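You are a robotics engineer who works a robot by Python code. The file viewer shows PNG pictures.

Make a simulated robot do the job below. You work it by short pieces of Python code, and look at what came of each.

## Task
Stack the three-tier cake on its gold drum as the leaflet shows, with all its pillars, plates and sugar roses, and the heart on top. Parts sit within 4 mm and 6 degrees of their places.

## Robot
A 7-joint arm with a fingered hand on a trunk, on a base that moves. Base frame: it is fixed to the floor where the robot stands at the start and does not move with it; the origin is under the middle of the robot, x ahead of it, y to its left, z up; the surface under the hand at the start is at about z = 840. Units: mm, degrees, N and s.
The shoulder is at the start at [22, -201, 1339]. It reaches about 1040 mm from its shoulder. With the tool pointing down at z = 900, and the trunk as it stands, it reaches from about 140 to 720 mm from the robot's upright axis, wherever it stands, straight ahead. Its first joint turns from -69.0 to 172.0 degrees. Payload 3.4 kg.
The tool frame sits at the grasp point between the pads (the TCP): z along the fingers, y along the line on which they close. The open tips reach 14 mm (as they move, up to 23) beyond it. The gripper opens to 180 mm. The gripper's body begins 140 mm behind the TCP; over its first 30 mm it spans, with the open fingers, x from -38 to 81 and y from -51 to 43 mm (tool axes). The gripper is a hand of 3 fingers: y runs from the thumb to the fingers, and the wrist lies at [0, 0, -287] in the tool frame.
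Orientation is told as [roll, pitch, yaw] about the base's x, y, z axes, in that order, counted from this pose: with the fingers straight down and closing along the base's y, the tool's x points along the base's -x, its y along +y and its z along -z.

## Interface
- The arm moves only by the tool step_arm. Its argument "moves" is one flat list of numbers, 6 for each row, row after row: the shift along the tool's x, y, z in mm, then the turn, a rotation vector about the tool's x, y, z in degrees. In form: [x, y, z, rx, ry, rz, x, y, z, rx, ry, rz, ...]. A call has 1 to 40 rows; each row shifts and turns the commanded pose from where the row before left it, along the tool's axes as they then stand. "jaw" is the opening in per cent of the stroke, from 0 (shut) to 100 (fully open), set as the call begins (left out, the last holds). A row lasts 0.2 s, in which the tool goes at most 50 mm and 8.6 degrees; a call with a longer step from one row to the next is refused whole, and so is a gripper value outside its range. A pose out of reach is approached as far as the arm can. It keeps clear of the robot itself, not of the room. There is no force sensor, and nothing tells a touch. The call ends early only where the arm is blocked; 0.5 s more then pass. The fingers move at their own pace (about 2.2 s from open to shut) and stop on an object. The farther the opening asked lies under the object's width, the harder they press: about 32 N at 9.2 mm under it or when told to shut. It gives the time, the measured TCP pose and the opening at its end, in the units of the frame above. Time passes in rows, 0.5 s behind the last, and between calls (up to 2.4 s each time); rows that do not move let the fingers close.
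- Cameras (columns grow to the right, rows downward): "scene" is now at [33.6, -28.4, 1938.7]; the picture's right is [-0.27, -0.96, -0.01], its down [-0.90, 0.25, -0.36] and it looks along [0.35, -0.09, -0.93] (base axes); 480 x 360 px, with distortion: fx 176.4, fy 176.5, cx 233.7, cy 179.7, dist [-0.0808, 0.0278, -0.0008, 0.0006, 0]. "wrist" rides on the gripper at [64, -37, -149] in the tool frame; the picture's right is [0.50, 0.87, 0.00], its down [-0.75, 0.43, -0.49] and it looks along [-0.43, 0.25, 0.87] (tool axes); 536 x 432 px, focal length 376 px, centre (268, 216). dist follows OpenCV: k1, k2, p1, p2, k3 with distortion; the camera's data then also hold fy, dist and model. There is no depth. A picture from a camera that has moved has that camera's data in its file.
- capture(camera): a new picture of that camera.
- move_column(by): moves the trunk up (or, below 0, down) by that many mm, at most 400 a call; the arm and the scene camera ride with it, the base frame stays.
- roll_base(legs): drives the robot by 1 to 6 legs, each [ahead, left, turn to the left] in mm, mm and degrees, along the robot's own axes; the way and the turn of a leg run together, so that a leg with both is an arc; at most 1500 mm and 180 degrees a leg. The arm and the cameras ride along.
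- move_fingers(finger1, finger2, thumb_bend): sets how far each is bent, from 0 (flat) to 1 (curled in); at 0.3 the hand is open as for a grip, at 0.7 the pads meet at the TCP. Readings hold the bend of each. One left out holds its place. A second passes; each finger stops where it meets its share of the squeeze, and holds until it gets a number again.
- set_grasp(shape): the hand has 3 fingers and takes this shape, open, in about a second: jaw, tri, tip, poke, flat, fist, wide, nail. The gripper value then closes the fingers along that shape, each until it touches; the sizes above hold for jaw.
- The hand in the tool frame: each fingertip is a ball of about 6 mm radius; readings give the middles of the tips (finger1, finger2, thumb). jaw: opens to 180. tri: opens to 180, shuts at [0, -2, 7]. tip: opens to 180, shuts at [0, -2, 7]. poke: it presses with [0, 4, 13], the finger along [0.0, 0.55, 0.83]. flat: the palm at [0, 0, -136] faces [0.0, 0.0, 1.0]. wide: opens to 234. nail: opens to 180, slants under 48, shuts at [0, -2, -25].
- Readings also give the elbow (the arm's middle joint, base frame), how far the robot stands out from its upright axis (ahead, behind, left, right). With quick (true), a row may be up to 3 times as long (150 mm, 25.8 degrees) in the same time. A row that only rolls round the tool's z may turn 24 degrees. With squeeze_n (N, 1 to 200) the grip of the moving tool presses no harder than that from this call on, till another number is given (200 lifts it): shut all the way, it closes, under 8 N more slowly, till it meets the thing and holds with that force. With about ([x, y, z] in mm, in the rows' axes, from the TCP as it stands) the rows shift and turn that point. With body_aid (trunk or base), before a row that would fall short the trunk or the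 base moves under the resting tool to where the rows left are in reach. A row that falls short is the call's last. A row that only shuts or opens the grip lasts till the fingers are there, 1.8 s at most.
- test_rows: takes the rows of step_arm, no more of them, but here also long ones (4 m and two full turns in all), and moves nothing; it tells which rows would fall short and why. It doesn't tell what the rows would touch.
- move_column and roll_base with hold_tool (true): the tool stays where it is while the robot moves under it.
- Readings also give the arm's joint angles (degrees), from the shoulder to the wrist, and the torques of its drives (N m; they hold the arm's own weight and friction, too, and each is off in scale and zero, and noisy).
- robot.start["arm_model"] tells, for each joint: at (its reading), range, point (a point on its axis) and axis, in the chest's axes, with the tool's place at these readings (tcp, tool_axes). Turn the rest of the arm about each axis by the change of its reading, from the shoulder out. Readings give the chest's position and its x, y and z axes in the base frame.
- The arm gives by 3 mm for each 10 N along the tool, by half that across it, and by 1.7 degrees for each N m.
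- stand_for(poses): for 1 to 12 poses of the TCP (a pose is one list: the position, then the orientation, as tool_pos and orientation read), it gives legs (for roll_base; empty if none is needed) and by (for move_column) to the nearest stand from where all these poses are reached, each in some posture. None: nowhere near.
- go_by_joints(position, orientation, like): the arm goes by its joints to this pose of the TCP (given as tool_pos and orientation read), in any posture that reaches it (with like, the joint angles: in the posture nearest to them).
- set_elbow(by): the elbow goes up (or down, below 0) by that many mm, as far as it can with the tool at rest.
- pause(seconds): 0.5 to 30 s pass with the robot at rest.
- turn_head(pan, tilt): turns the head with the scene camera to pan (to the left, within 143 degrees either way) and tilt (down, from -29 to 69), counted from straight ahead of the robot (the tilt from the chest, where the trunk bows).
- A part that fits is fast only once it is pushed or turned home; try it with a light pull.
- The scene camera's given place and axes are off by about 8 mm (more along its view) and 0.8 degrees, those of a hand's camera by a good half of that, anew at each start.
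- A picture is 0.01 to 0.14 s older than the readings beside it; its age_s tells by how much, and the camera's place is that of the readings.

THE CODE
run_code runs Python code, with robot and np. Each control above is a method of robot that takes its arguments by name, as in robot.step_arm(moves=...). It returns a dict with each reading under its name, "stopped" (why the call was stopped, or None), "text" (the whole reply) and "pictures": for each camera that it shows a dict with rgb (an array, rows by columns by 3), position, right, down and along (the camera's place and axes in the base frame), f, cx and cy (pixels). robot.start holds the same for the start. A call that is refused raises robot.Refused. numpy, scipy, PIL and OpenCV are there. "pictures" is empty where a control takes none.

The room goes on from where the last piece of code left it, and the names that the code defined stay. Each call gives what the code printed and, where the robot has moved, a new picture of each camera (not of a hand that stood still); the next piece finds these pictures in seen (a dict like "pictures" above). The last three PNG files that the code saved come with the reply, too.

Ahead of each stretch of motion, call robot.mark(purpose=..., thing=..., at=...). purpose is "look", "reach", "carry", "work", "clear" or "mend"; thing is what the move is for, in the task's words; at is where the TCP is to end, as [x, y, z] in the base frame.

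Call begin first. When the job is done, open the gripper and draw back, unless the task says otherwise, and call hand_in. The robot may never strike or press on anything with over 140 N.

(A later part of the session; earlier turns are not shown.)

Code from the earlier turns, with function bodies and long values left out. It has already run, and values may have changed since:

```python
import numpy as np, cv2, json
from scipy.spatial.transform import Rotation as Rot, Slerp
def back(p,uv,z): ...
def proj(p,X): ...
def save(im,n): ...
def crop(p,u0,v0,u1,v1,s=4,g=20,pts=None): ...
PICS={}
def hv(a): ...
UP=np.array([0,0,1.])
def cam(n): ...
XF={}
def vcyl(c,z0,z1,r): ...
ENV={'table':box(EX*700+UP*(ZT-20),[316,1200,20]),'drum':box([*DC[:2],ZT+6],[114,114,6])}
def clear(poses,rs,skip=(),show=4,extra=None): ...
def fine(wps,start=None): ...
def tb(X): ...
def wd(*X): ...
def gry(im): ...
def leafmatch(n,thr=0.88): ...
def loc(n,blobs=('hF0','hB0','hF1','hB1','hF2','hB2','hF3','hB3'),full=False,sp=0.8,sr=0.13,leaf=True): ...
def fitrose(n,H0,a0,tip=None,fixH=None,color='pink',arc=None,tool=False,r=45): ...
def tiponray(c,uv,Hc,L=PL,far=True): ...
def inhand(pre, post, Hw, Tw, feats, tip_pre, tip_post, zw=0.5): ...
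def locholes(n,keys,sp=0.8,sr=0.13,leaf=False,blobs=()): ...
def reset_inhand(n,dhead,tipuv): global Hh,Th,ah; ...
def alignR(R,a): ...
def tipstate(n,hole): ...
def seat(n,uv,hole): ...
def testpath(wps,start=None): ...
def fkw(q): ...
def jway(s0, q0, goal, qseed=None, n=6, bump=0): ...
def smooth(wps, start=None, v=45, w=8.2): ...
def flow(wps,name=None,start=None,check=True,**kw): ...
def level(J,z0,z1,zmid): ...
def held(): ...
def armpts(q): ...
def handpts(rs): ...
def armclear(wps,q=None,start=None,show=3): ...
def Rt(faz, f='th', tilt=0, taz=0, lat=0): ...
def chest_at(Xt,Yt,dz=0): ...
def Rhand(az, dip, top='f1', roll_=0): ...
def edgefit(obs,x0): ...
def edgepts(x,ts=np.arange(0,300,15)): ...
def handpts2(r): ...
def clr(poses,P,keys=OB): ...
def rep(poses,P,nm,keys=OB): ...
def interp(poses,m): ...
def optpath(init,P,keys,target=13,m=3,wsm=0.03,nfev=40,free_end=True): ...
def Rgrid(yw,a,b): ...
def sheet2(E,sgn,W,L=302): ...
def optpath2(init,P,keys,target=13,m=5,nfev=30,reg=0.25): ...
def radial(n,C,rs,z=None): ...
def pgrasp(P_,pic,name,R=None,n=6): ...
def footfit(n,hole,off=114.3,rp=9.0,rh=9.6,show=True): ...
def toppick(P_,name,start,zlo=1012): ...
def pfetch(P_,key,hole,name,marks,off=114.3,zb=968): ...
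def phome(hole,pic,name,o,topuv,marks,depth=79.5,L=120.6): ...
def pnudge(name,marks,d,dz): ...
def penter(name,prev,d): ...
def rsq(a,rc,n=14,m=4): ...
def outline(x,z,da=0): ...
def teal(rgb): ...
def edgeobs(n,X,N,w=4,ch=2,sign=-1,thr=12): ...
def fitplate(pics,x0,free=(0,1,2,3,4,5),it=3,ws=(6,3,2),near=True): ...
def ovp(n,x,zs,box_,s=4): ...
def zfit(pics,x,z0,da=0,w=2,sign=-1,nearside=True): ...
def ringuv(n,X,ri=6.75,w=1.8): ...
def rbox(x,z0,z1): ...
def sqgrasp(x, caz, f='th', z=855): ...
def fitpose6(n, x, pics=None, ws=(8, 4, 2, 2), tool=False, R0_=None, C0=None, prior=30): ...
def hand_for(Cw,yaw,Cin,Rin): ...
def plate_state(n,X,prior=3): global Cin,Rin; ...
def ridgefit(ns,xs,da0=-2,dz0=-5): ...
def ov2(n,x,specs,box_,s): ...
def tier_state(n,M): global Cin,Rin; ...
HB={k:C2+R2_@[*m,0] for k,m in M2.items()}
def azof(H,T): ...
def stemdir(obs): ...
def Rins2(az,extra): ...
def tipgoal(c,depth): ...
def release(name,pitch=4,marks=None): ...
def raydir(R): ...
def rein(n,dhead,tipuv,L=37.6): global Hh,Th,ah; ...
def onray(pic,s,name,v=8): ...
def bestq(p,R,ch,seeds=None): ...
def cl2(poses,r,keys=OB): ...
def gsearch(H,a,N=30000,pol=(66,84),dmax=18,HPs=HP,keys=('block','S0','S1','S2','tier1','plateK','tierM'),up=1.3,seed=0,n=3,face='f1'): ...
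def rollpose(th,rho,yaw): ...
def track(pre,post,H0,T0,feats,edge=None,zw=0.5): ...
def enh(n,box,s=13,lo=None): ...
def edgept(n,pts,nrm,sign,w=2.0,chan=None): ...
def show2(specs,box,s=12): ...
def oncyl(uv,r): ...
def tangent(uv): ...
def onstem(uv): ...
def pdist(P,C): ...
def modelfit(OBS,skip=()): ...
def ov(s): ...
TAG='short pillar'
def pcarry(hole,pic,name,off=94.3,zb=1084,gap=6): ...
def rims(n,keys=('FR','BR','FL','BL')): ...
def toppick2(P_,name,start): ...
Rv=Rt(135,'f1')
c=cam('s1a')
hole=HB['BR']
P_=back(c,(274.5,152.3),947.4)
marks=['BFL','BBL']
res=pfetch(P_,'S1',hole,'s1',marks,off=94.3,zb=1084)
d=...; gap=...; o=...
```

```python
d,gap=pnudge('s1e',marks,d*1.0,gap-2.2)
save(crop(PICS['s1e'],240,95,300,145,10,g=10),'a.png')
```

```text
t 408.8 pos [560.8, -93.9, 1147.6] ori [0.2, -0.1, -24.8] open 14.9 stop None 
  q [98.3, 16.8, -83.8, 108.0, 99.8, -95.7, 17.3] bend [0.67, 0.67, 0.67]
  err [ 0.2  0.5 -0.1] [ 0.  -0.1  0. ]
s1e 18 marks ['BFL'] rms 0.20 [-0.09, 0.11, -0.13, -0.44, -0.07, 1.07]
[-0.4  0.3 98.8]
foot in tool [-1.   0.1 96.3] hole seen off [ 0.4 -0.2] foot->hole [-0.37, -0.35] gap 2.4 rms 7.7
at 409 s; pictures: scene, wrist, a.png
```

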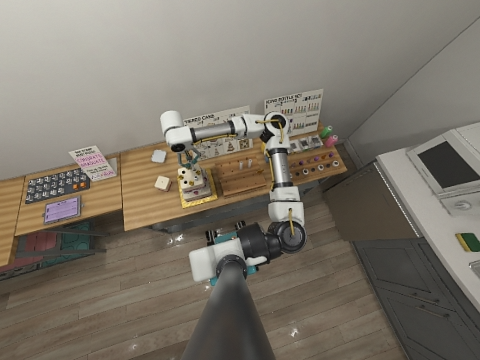

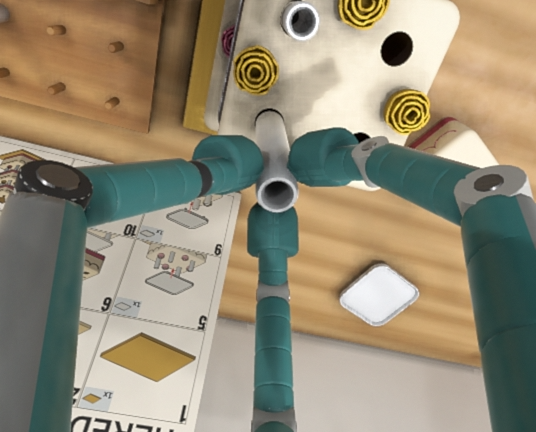

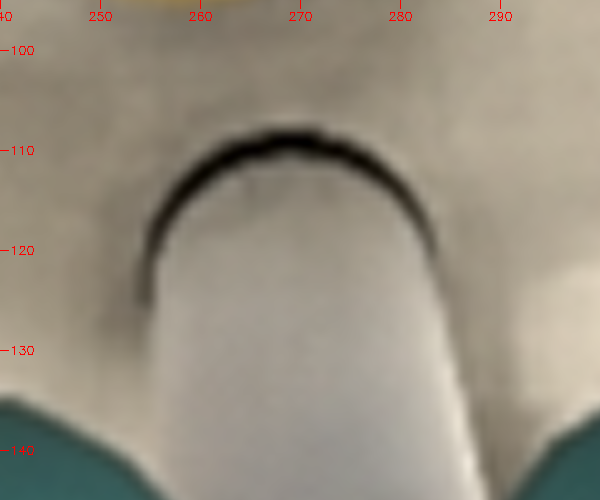

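```python
penter('s1g','s1e',d*0.9)
```

```text
t 410.3 pos [558.6, -93.7, 1137.7] ori [0.2, -0.1, -24.8] open 14.9 stop None 
  q [97.5, 17.0, -84.4, 108.7, 98.9, -95.1, 17.7] bend [0.67, 0.67, 0.67]
  err [-1.8  0.5  1.1] [0. 0. 0.]
at 410 s; pictures: scene, wrist, a.png
```

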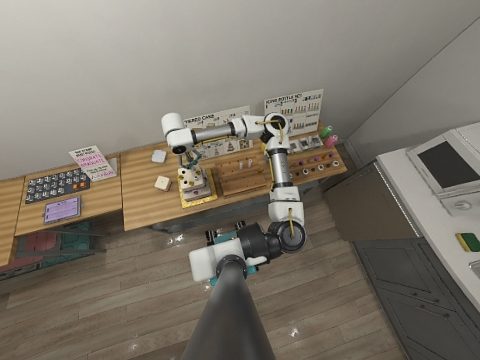

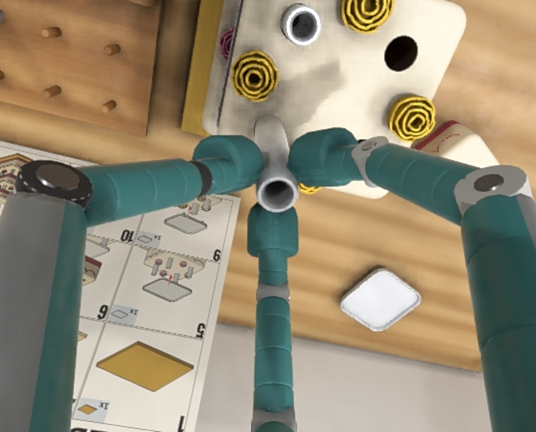

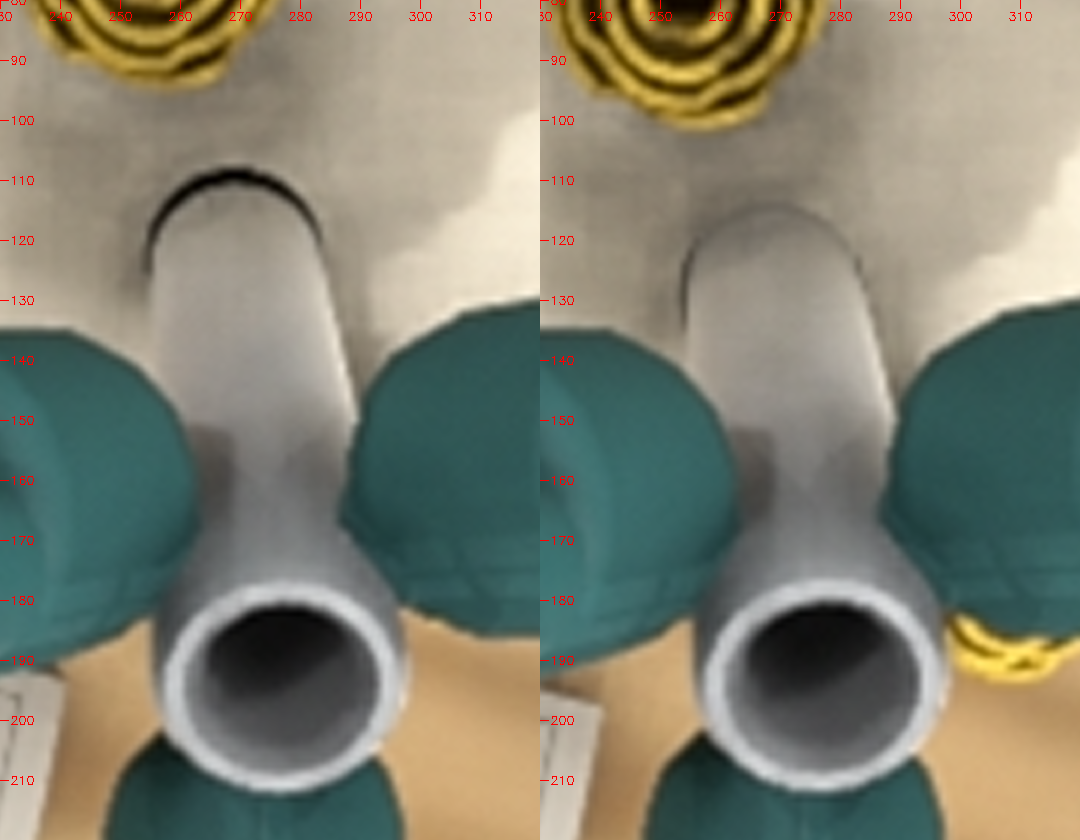

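```python
phome(hole,'s1g','s1',o,(277,194),marks,depth=68.8,L=100.6)
```

```text
s1g 19 marks ['BFL'] rms 0.20 [-0.08, 0.08, -0.14, 0.2, -0.06, 1.05]
top in tool [0.3 2.4 0. ] move [  1.6  -2.8 -61.3]
t 412.0 pos [560.6, -98.3, 1075.8] ori [0.2, 0.0, -24.8] open 14.9 stop None 
  q [92.4, 17.7, -88.3, 110.0, 92.5, -91.5, 17.6] bend [0.67, 0.67, 0.67]
  rows 6 err [ 0.2 -1.7 -1.6] [ 0.2 -0.1 -0.1] elbow [415.3, -432.2, 1355.6]
s1h 18 marks ['BFL', 'BBL'] rms 0.16 [-0.07, 0.1, -0.17, 0.2, 1.2, 1.61]
  depth 68.8 lateral [ 0.4 -0.5]
t 414.6 pos [562.0, -97.8, 1115.2] ori [0.2, -0.1, -24.8] open 31.9 stop None 
  q [96.6, 17.6, -86.3, 109.2, 97.3, -93.3, 17.3] bend [0.63, 0.63, 0.63]
  err [ 1.4  0.5 -0.6] [-0.  -0.1 -0. ]
s1i 23 marks ['BFL'] rms 0.16 [-0.06, 0.13, -0.13, -0.92, 0.28, 1.52]
at 415 s; pictures: scene, wrist, b.png
```

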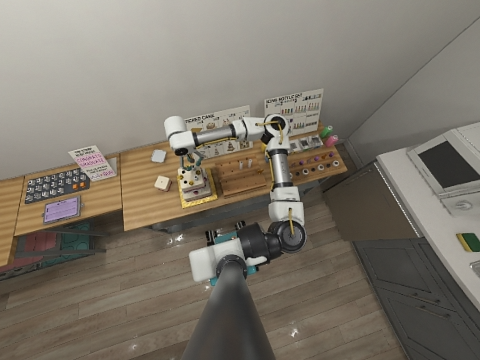

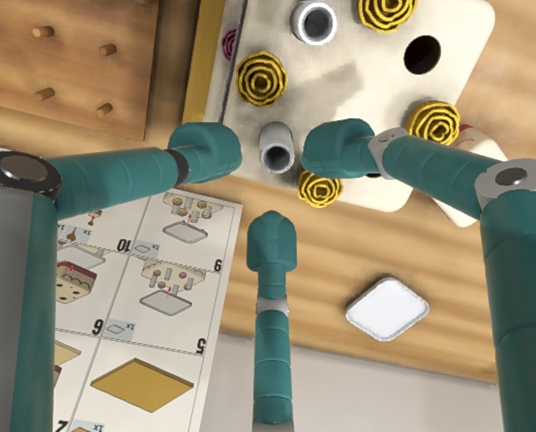

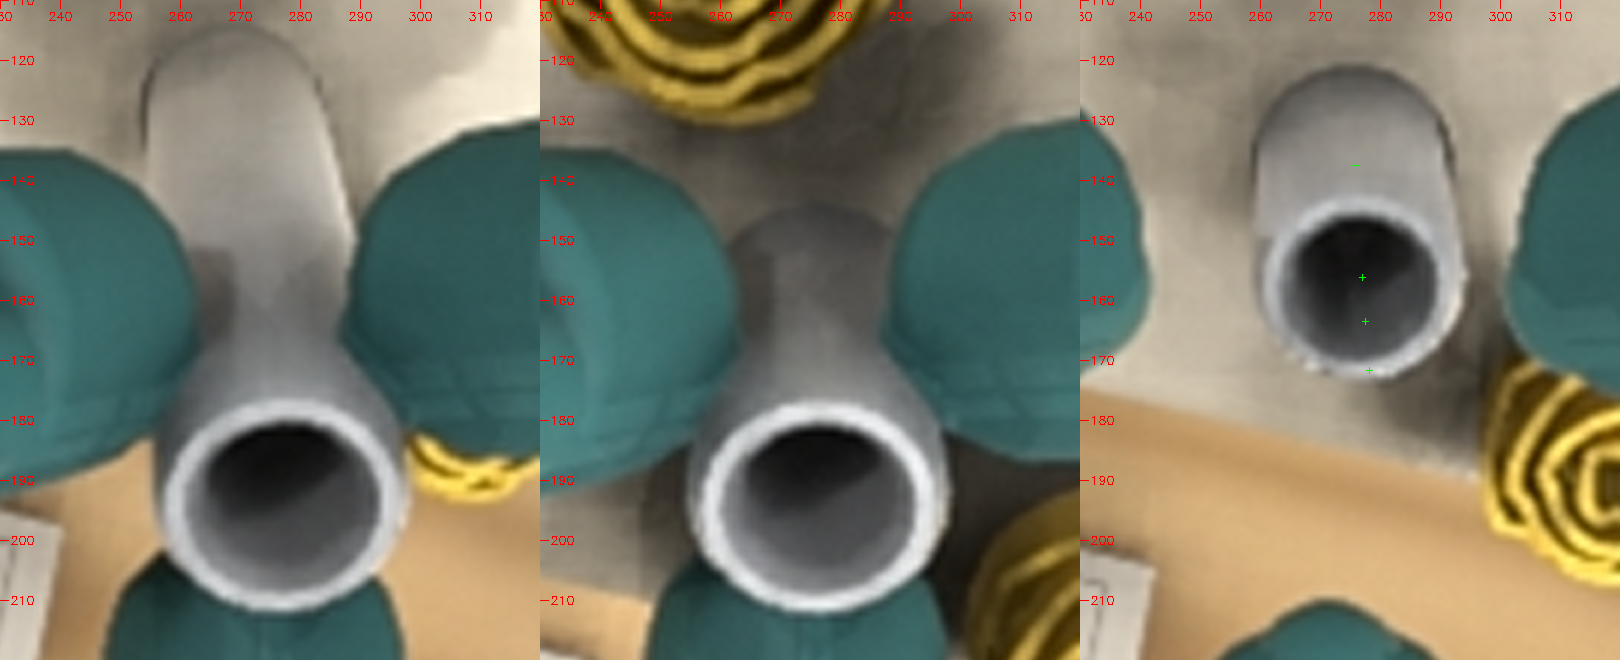

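```python
ENV['sBR']=vcyl(HB['BR'],1050,1083,9)
Rv=Rt(105,'f1');toppick2(XF['S2'],'s2','s1i')
```

```text
clear [(23.6, 'sBR', 'f1ball', 0), (31.1, 'S2', 'f1ball', 42), (38.7, 'yR', 'f1ball', 4), (41.0, 'sFR', 'f1pad', 0)] of 43
t 416.9 pos [529.2, -377.4, 989.0] ori [-0.2, 0.3, -54.4] open 31.9 stop None 
  q [85.4, 54.3, -93.7, 121.2, 83.6, -85.2, 22.1] bend [0.63, 0.63, 0.63]
  rows 9 err [ 0.4 -2.1 -0.6] [0.1 0.3 0.3] elbow [257.6, -617.0, 1314.8]
s2a 16 marks ['hB3'] rms 0.15 [-0.0, -0.06, -0.04, 0.26, 0.07, 0.49]
[ 1.  -1.9 -0.1]
at 417 s; pictures: scene, wrist, a.png
```

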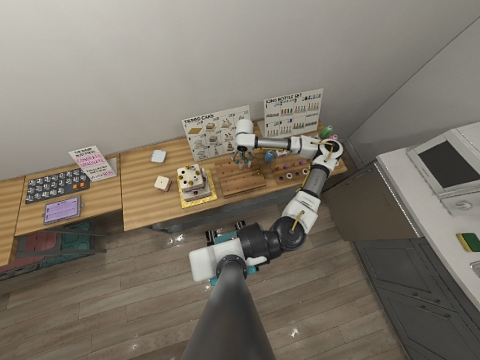

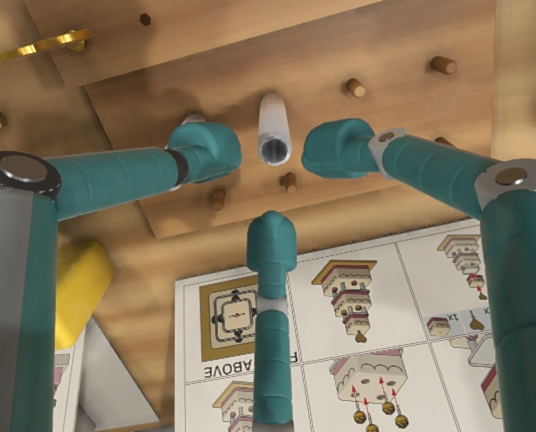

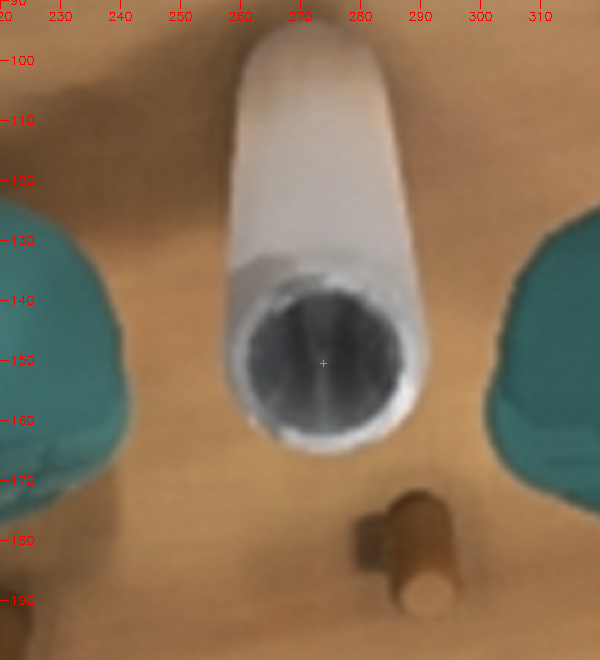

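```python
c=cam('s2a');hole=HB['BL'];P_=back(c,(274.1,150.2),947.4);marks=['BFL']
res=pfetch(P_,'S2',hole,'s2',marks,off=94.3,zb=1097)
if res: (d,gap),o=res
```

```text
t 418.2 pos [530.4, -374.9, 943.2] ori [0.0, -0.2, -54.8] open 31.9 stop None 
  q [80.7, 53.4, -95.8, 119.8, 77.7, -81.5, 23.0] bend [0.63, 0.63, 0.63]
  rows 4 err [1.6 0.2 0.8] [-0.2 -0.1 -0.1] elbow [257.3, -615.1, 1292.1]
s2b 11 marks ['hB3'] rms 0.13 [0.0, 0.02, -0.07, -0.32, -0.29, -0.5]
  tcp off [1.3 0.2 0.3]
t 419.7 pos [530.3, -375.0, 943.0] ori [0.2, -0.2, -54.9] open 16.3 stop None 
  q [80.7, 53.4, -95.8, 119.8, 77.7, -81.4, 23.0] bend [0.68, 0.67, 0.66]
  tips [[10.1, 6.1, 7.1], [-11.1, 7.3, 7.3], [-0.9, -14.6, 7.2]]
  clear [(14.0, 'sBR', 'held', 48), (19.8, 'yB', 'held', 60), (20.1, 'yL', 'held', 60), (29.3, 'tierM', 'held', 60)] of 61
t 423.8 pos [569.5, -31.3, 1149.6] ori [-0.4, -0.1, -54.4] open 16.3 stop None 
  q [100.7, 7.5, -85.7, 99.8, 101.2, -94.2, 47.9] bend [0.68, 0.67, 0.66]
  rows 17 err [-1.3  2.4 -1.7] [-0.3  0.3  0.3] elbow [431.3, -369.7, 1410.2]
s2d 31 marks ['BFL'] rms 0.18 [-0.01, 0.05, 0.03, -0.05, 0.15, 1.04]
[ -1.8   2.3 100.7]
foot in tool [-1.5 -0.1 95.4] hole seen off [ 7.  -2.5] foot->hole [8.13, -3.28] gap 5.3 rms 8.3
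at 424 s; pictures: scene, wrist, a.png
```

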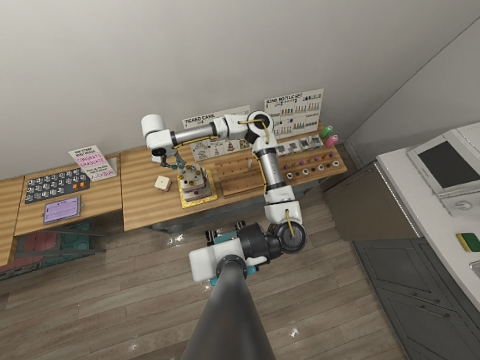

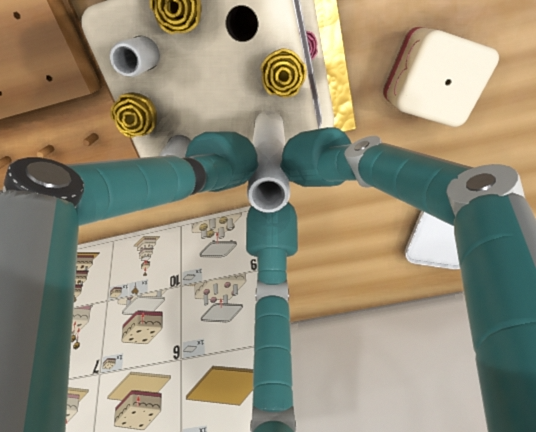

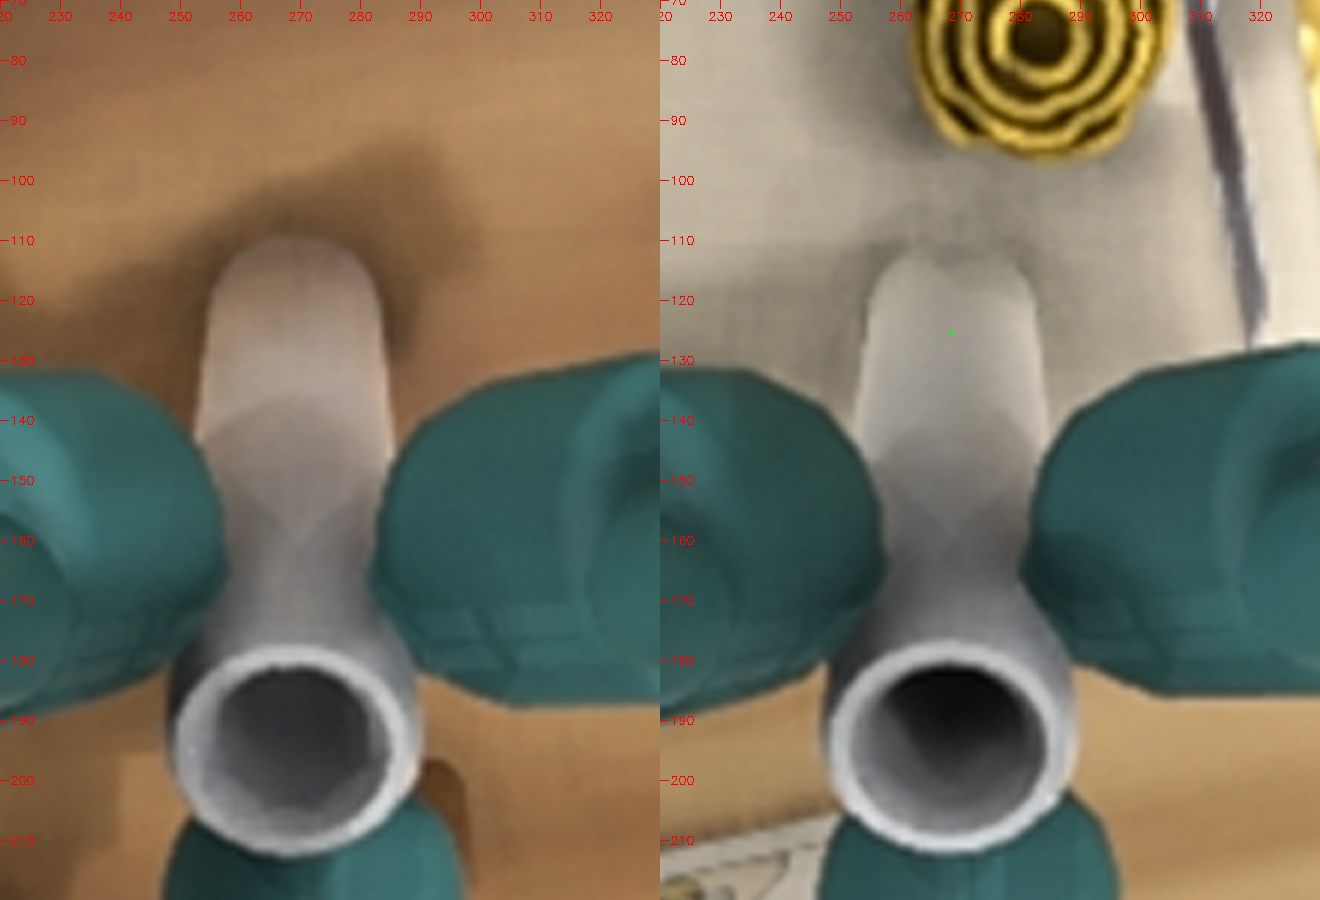

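```python
c=cam('s2d');B=c['tp']+c['tR']@np.array([-1.3,-0.3,o]);d=(hole-B)*[1,1,0];print(d,B[2]-hole[2])
d,gap=pnudge('s2e',marks,d*1.05,B[2]-hole[2]-2.6)
save(crop(PICS['s2e'],240,95,300,145,10,g=10),'a.png')
```

```text
[ 1.4 -0.8 -0. ] 5.346188884630465
t 424.6 pos [571.7, -32.0, 1146.8] ori [-0.4, 0.0, -54.4] open 16.3 stop None 
  q [100.4, 7.6, -85.9, 99.8, 100.9, -94.0, 47.7] bend [0.68, 0.67, 0.66]
  err [ 0.7  0.1 -0.1] [0.1 0.1 0. ]
s2e 30 marks ['BFL'] rms 0.18 [-0.06, 0.04, 0.02, -1.02, -0.36, 1.11]
[-0.4  1.3 98. ]
foot in tool [-0.6 -0.6 95.4] hole seen off [ 0.2 -0.1] foot->hole [1.18, -0.18] gap 2.6 rms 8.8
at 425 s; pictures: scene, wrist, a.png
```

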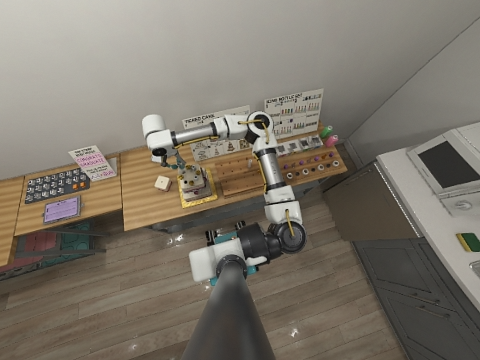

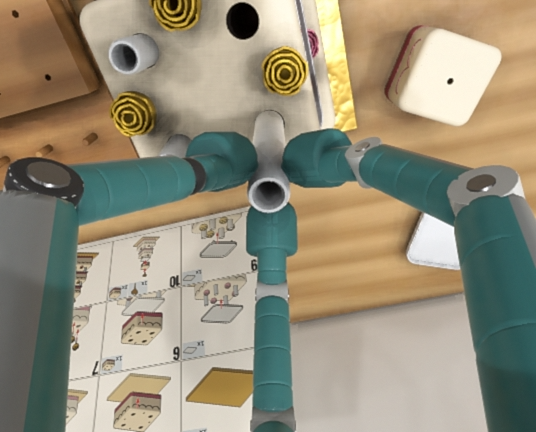

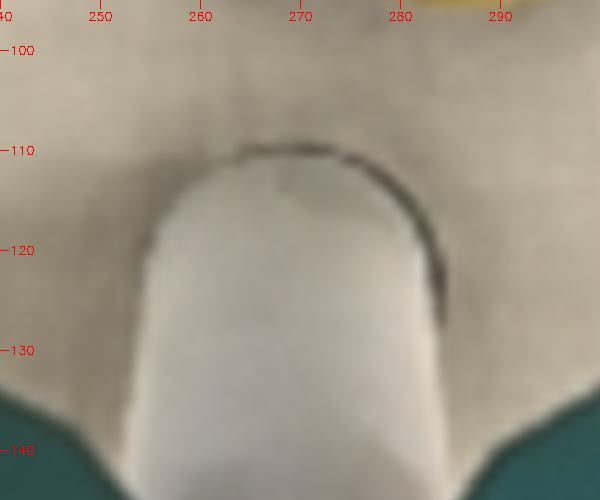

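```python
penter('s2g','s2e',np.array([1.0,-0.05,0]))
```

```text
t 426.2 pos [572.3, -33.7, 1136.7] ori [-0.4, 0.0, -54.4] open 16.3 stop None 
  q [99.5, 7.7, -86.6, 100.1, 99.9, -93.3, 47.7] bend [0.68, 0.67, 0.66]
  err [-0.5 -1.6  0.9] [0. 0. 0.]
at 426 s; pictures: scene, wrist, a.png
```

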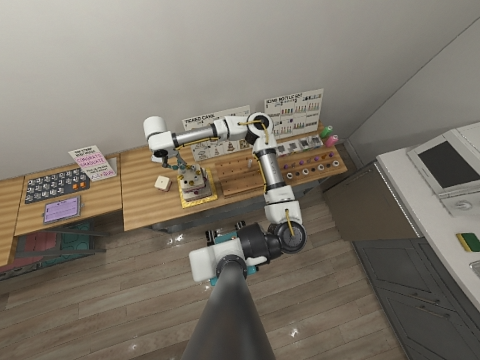

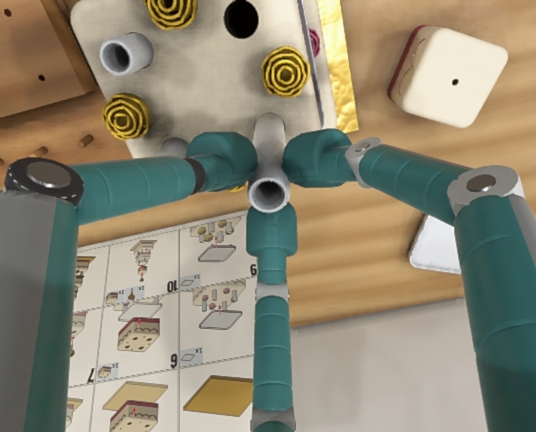

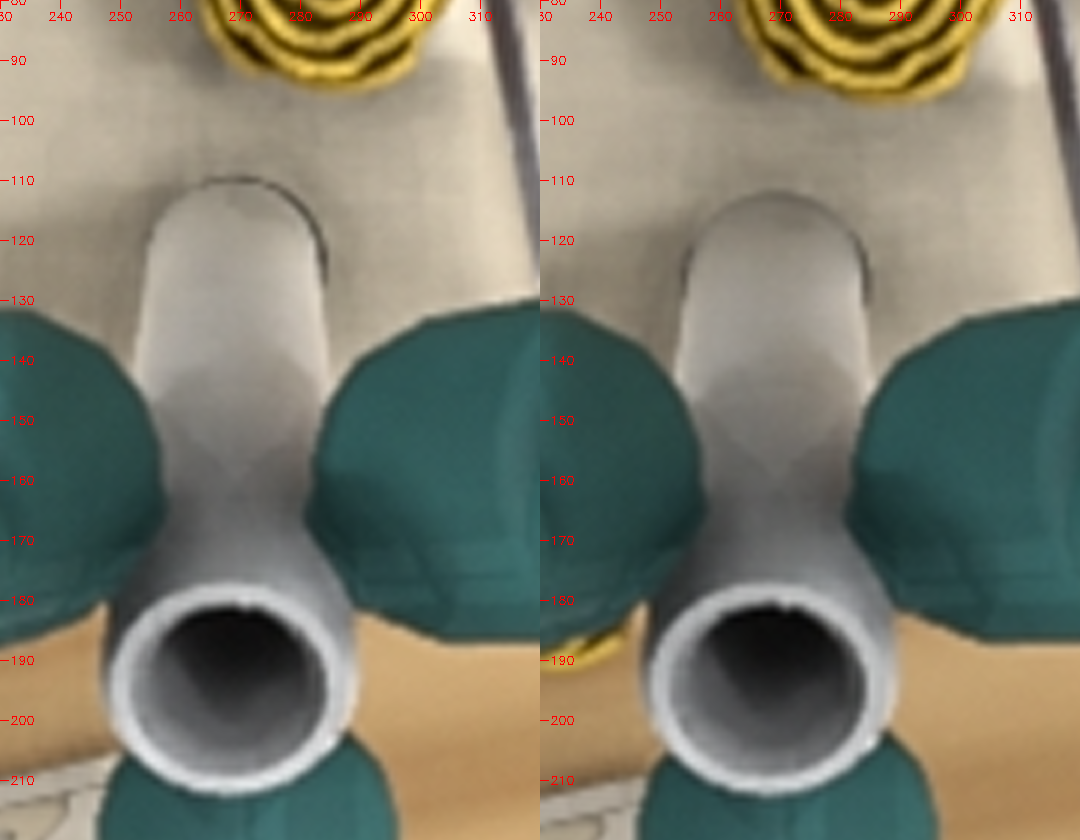

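```python
phome(hole,'s2g','s2',o,(268.2,194.8),marks,depth=68.8,L=100.6)
```

```text
s2g 29 marks ['BFL'] rms 0.16 [-0.01, 0.06, 0.06, -0.55, 0.8, 0.51]
top in tool [-1.5 -0.8  0. ] move [ -0.7   0.9 -60.7]
t 427.8 pos [570.8, -31.7, 1077.0] ori [0.3, -0.2, -55.0] open 15.8 stop None 
  q [96.1, 8.0, -91.2, 102.2, 95.0, -88.6, 49.3] bend [0.68, 0.67, 0.66]
  rows 6 err [-0.3  0.3  0.5] [ 0.  -0.4 -0.3] elbow [435.8, -369.9, 1372.4]
s2h 22 marks ['BFL'] rms 0.18 [-0.04, 0.1, 0.12, 0.58, 0.06, 0.19]
  depth 68.1 lateral [0.3 0.4]
t 430.7 pos [570.2, -32.2, 1116.6] ori [0.3, -0.2, -55.0] open 30.6 stop None 
  q [98.8, 8.1, -88.1, 101.6, 98.3, -91.5, 49.1] bend [0.63, 0.63, 0.63]
  err [-0.6 -0.5 -0.4] [0. 0. 0.]
s2i 29 marks ['BFL'] rms 0.17 [0.01, 0.1, 0.12, 0.13, 0.19, 0.37]
at 431 s; pictures: scene, wrist, b.png
```

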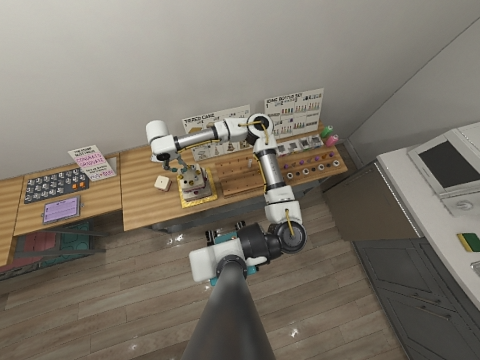

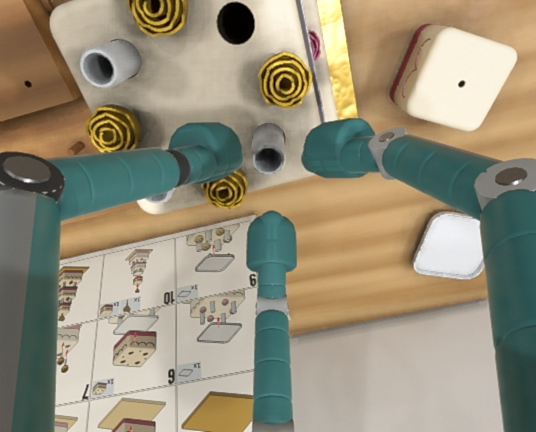

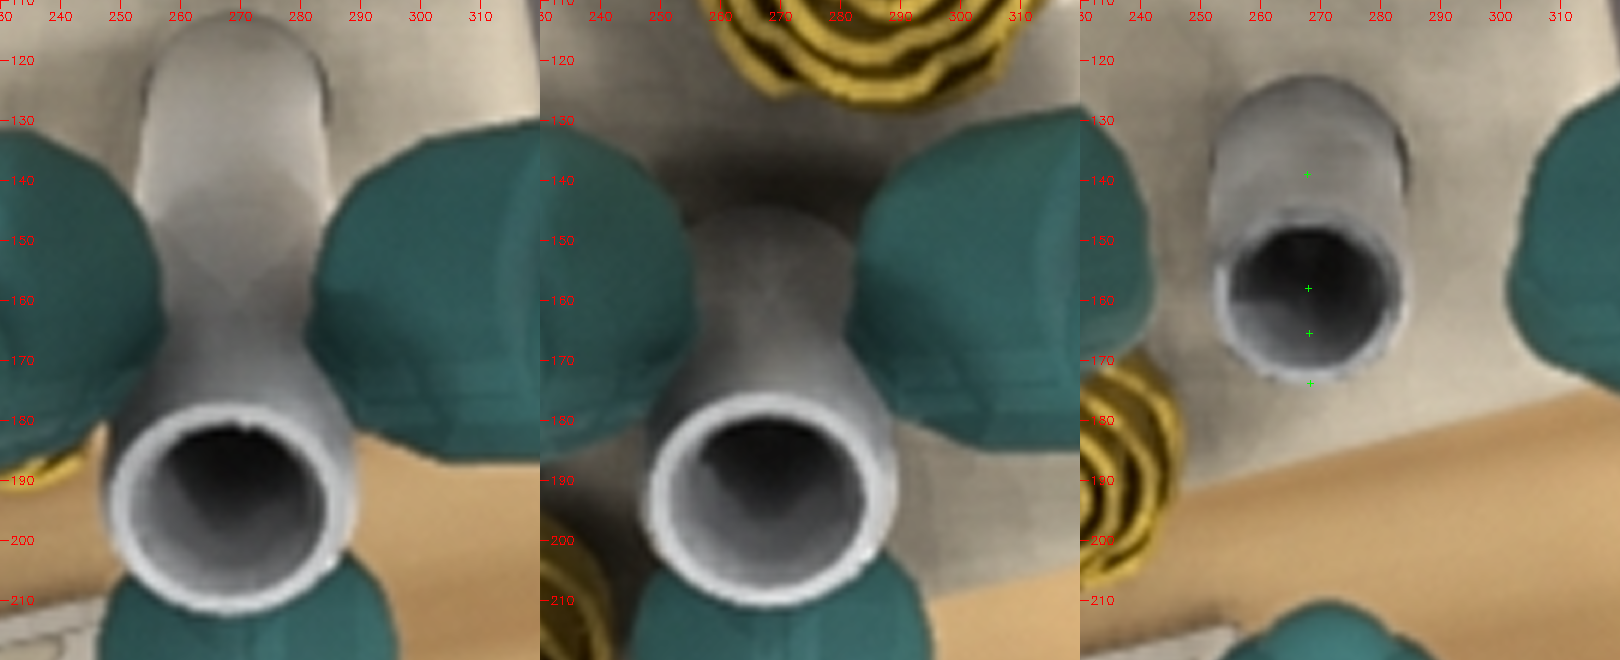

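```python
ENV['sBL']=vcyl(HB['BL'],1050,1083,9)
Rv=Rt(75,'f1');toppick2(XF['S3'],'s3','s2i')
```

```text
clear [(24.2, 'sBR', 'f1ball', 12), (24.5, 'sBL', 'f1ball', 0), (30.9, 'S3', 'thball', 56), (36.1, 'yB', 'f2ball', 4)] of 57
t 433.6 pos [518.7, -435.2, 989.6] ori [-0.1, 0.1, -84.6] open 30.7 stop None 
  q [88.6, 60.8, -97.2, 120.5, 84.7, -83.1, 45.1] bend [0.63, 0.63, 0.63]
  rows 12 err [ 0.1 -1.1  0.2] [0.1 0.1 0.1] elbow [217.2, -636.6, 1327.9]
s3a 11 marks ['hB3'] rms 0.09 [-0.0, -0.04, -0.03, 0.39, -0.22, 0.16]
[ 0.7 -1.2  0.4]
at 434 s; pictures: scene, wrist, a.png
```

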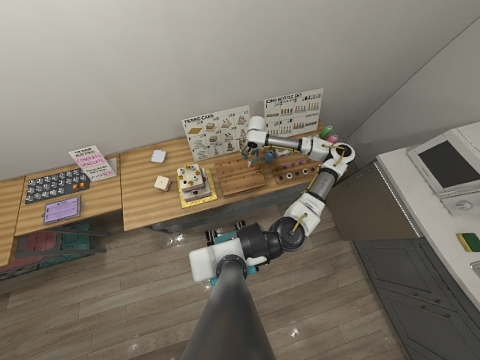

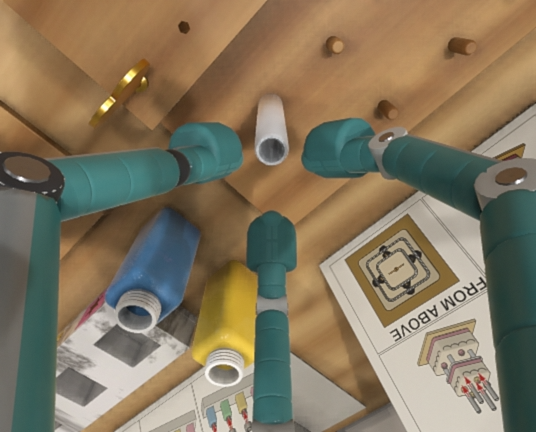

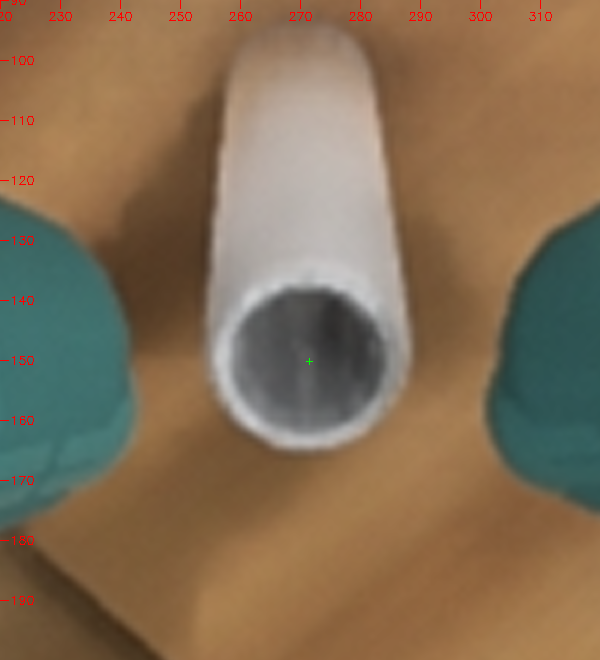

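```python
c=cam('s3a');hole=HB['FL'];P_=back(c,(271.3,149.6),947.4);marks=[]
res=pfetch(P_,'S3',hole,'s3',marks,off=94.3,zb=1097)
if res: (d,gap),o=res
```

```text
t 434.9 pos [518.7, -434.4, 942.6] ori [-0.1, 0.1, -84.6] open 30.7 stop None 
  q [83.6, 59.7, -99.0, 118.9, 79.6, -79.0, 45.4] bend [0.63, 0.63, 0.63]
  rows 4 err [ 0.3 -0.5  0.2] [0.1 0.1 0.1] elbow [223.1, -635.0, 1308.1]
s3b 9 marks ['hB3'] rms 0.09 [0.03, 0.02, -0.02, 0.38, 0.73, -0.94]
  tcp off [ 0.7  0.4 -0.7]
t 436.3 pos [518.6, -434.5, 942.4] ori [-0.1, 0.1, -84.6] open 15.8 stop None 
  q [83.6, 59.8, -99.0, 118.9, 79.6, -79.0, 45.4] bend [0.67, 0.67, 0.67]
  tips [[11.7, 5.9, 7.6], [-12.4, 7.1, 7.1], [0.3, -12.3, 6.1]]
  clear [(13.5, 'sFR', 'held', 55), (19.8, 'yF', 'held', 66), (20.0, 'yL', 'held', 66), (24.3, 'yR', 'held', 53)] of 67
t 440.5 pos [509.5, -19.4, 1149.0] ori [0.0, -0.2, -84.6] open 14.3 stop None 
  q [104.4, 8.9, -87.6, 110.6, 104.4, -89.5, 87.1] bend [0.67, 0.67, 0.67]
  rows 18 err [-0.7  4.2 -1.3] [-0.2 -0.   0.1] elbow [423.3, -377.5, 1431.9]
s3d 33 marks [] rms 0.15 [0.17, -0.02, -0.11, -0.27, -0.36, 0.44]
[-1.6  3.6 99.5]
foot in tool [-0.5  0.3 94.4] hole seen off [-0.1  0.2] foot->hole [0.47, -3.06] gap 5.2 rms 8.5
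at 440 s; pictures: scene, wrist, a.png
```

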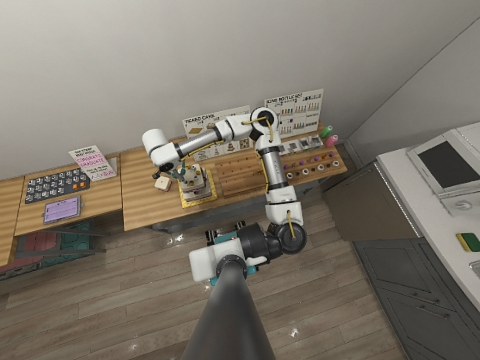

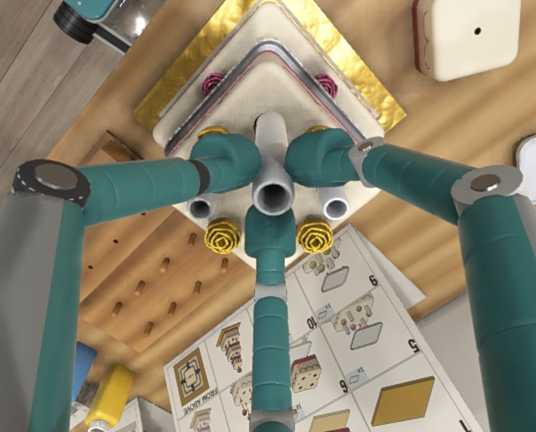

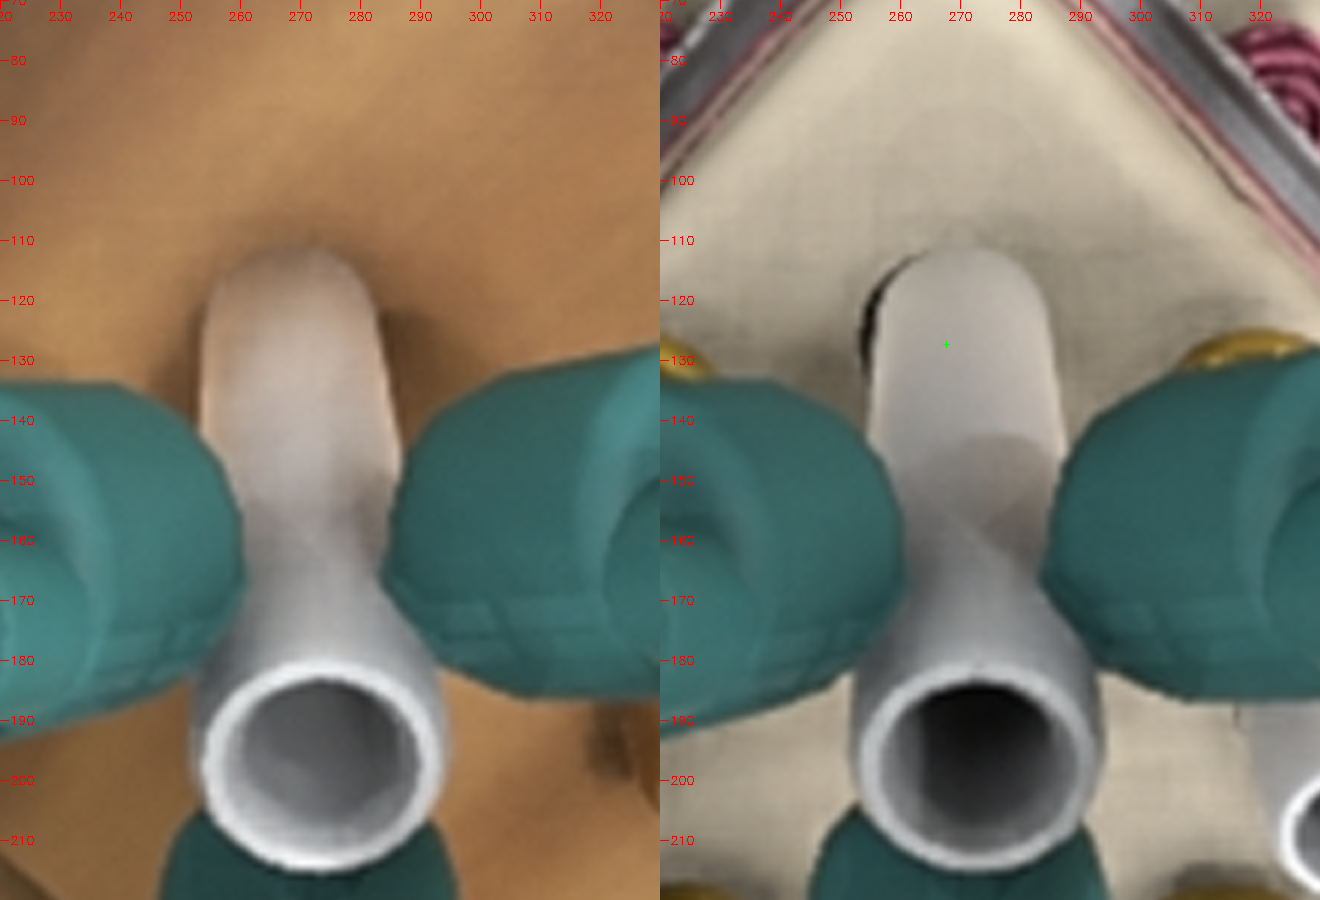

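```python
d,gap=pnudge('s3e',marks,d*1.1,gap-2.3)
save(crop(PICS['s3e'],240,95,300,145,10,g=10),'a.png')
```

```text
t 441.3 pos [510.1, -23.5, 1146.4] ori [0.0, -0.1, -84.6] open 14.3 stop None 
  q [104.1, 9.4, -87.8, 111.0, 104.1, -89.4, 86.8] bend [0.67, 0.67, 0.67]
  err [ 0.1 -0.7  0.3] [ 0.1  0.  -0. ]
s3e 33 marks [] rms 0.15 [0.12, -0.02, -0.09, -0.14, -0.59, 0.38]
[-0.1 -0.5 96.9]
foot in tool [-0.1  0.4 94.4] hole seen off [-0.2  0.1] foot->hole [-0.47, 0.67] gap 2.5 rms 9.9
at 441 s; pictures: scene, wrist, a.png
```

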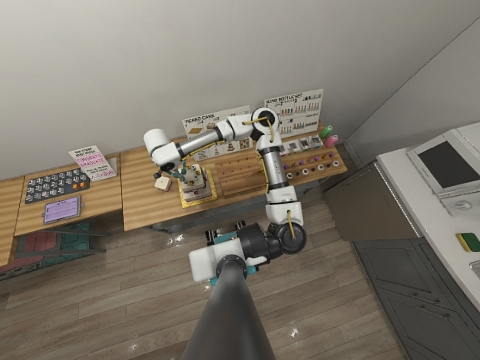

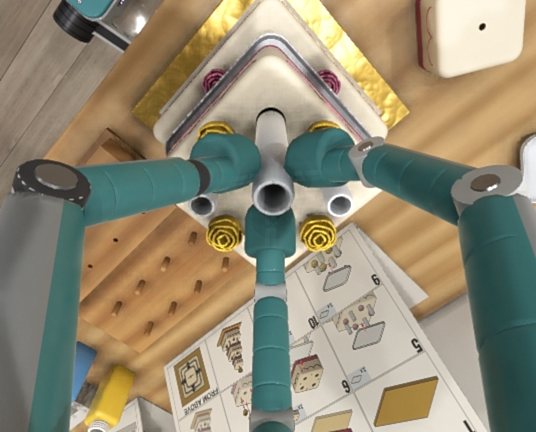

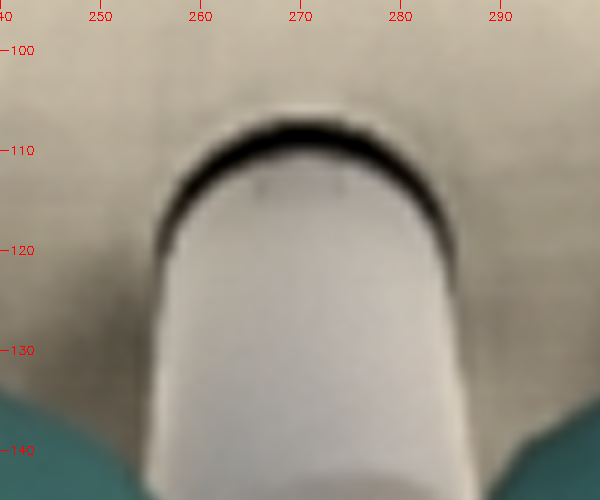

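```python
penter('s3g','s3e',d*0.85)
```

```text
t 443.0 pos [510.7, -24.1, 1134.5] ori [0.0, -0.1, -84.6] open 15.3 stop None 
  q [103.2, 9.5, -88.6, 111.5, 103.0, -88.8, 87.1] bend [0.67, 0.67, 0.67]
  err [ 1.  -1.2 -0.9] [0. 0. 0.]
at 443 s; pictures: scene, wrist, a.png
```

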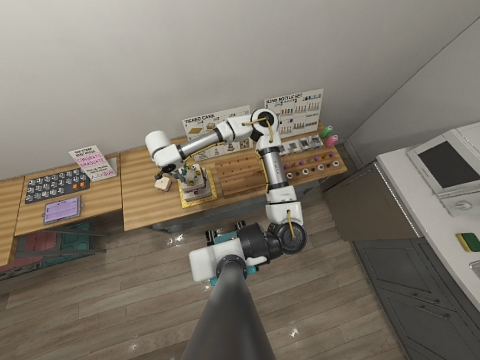

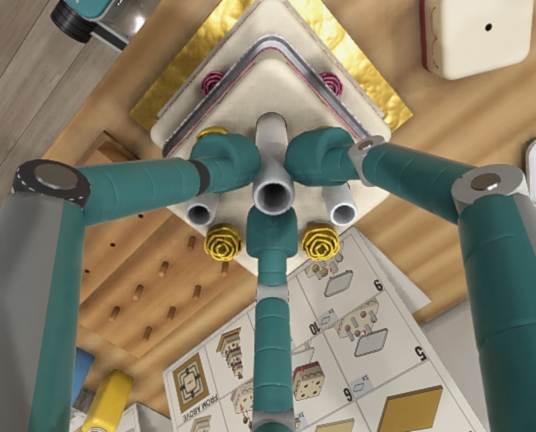

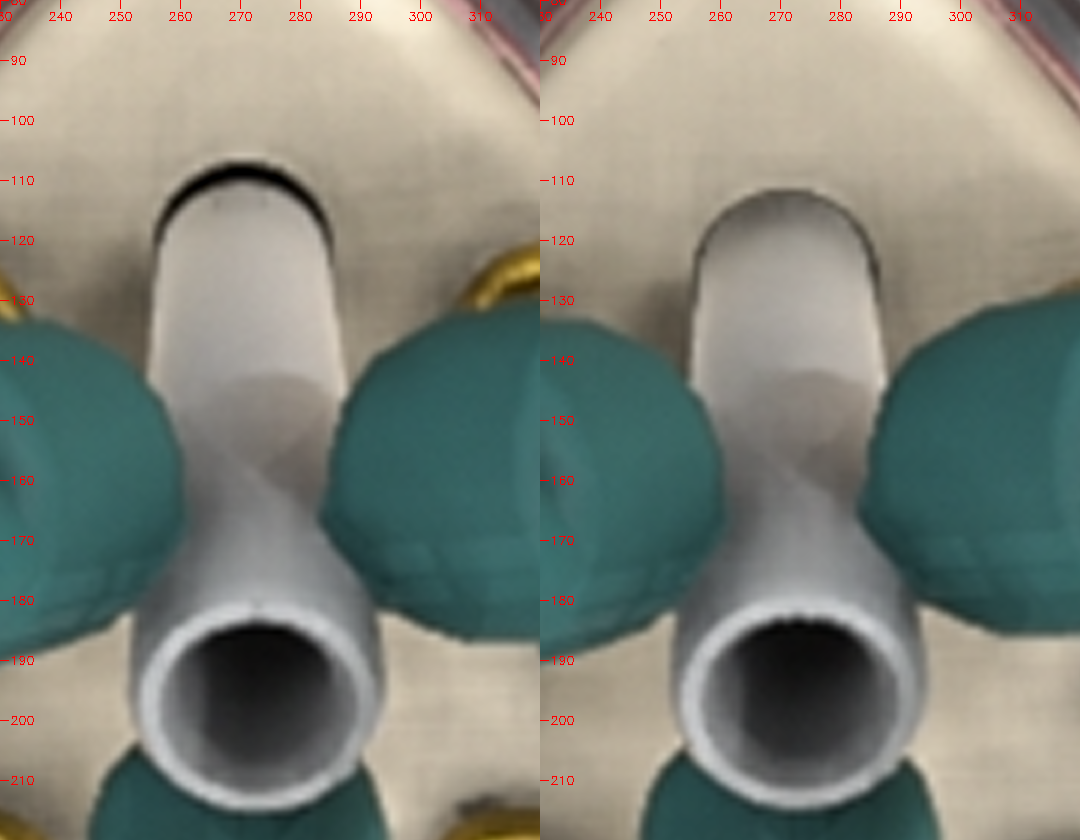

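```python
phome(hole,'s3g','s3',o,(272.8,197.2),marks,depth=68.8,L=100.6)
```

```text
s3g 32 marks [] rms 0.17 [0.08, -0.02, -0.14, -0.51, -0.12, 0.83]
top in tool [-1.   1.1  0. ] move [ -0.8   1.5 -59.9]
t 444.7 pos [509.8, -23.1, 1074.1] ori [0.0, -0.1, -84.6] open 15.1 stop None 
  q [99.4, 9.1, -93.9, 112.9, 97.2, -84.5, 88.2] bend [0.67, 0.67, 0.67]
  rows 6 err [ 0.4 -0.4 -1.4] [-0.1 -0.   0.1] elbow [430.1, -378.9, 1393.8]
s3h 17 marks [] rms 0.16 [0.06, -0.07, -0.1, -0.15, 0.15, 0.61]
  depth 69.5 lateral [ 0.2 -0.3]
t 447.3 pos [511.6, -22.7, 1114.6] ori [0.0, -0.1, -84.6] open 31.6 stop None 
  q [102.1, 9.3, -90.3, 111.8, 101.2, -87.3, 87.4] bend [0.63, 0.63, 0.63]
  err [1.8 0.4 0.5] [0. 0. 0.]
s3i 26 marks [] rms 0.17 [0.12, -0.02, -0.14, -0.52, -0.04, 0.56]
at 447 s; pictures: scene, wrist, b.png
```

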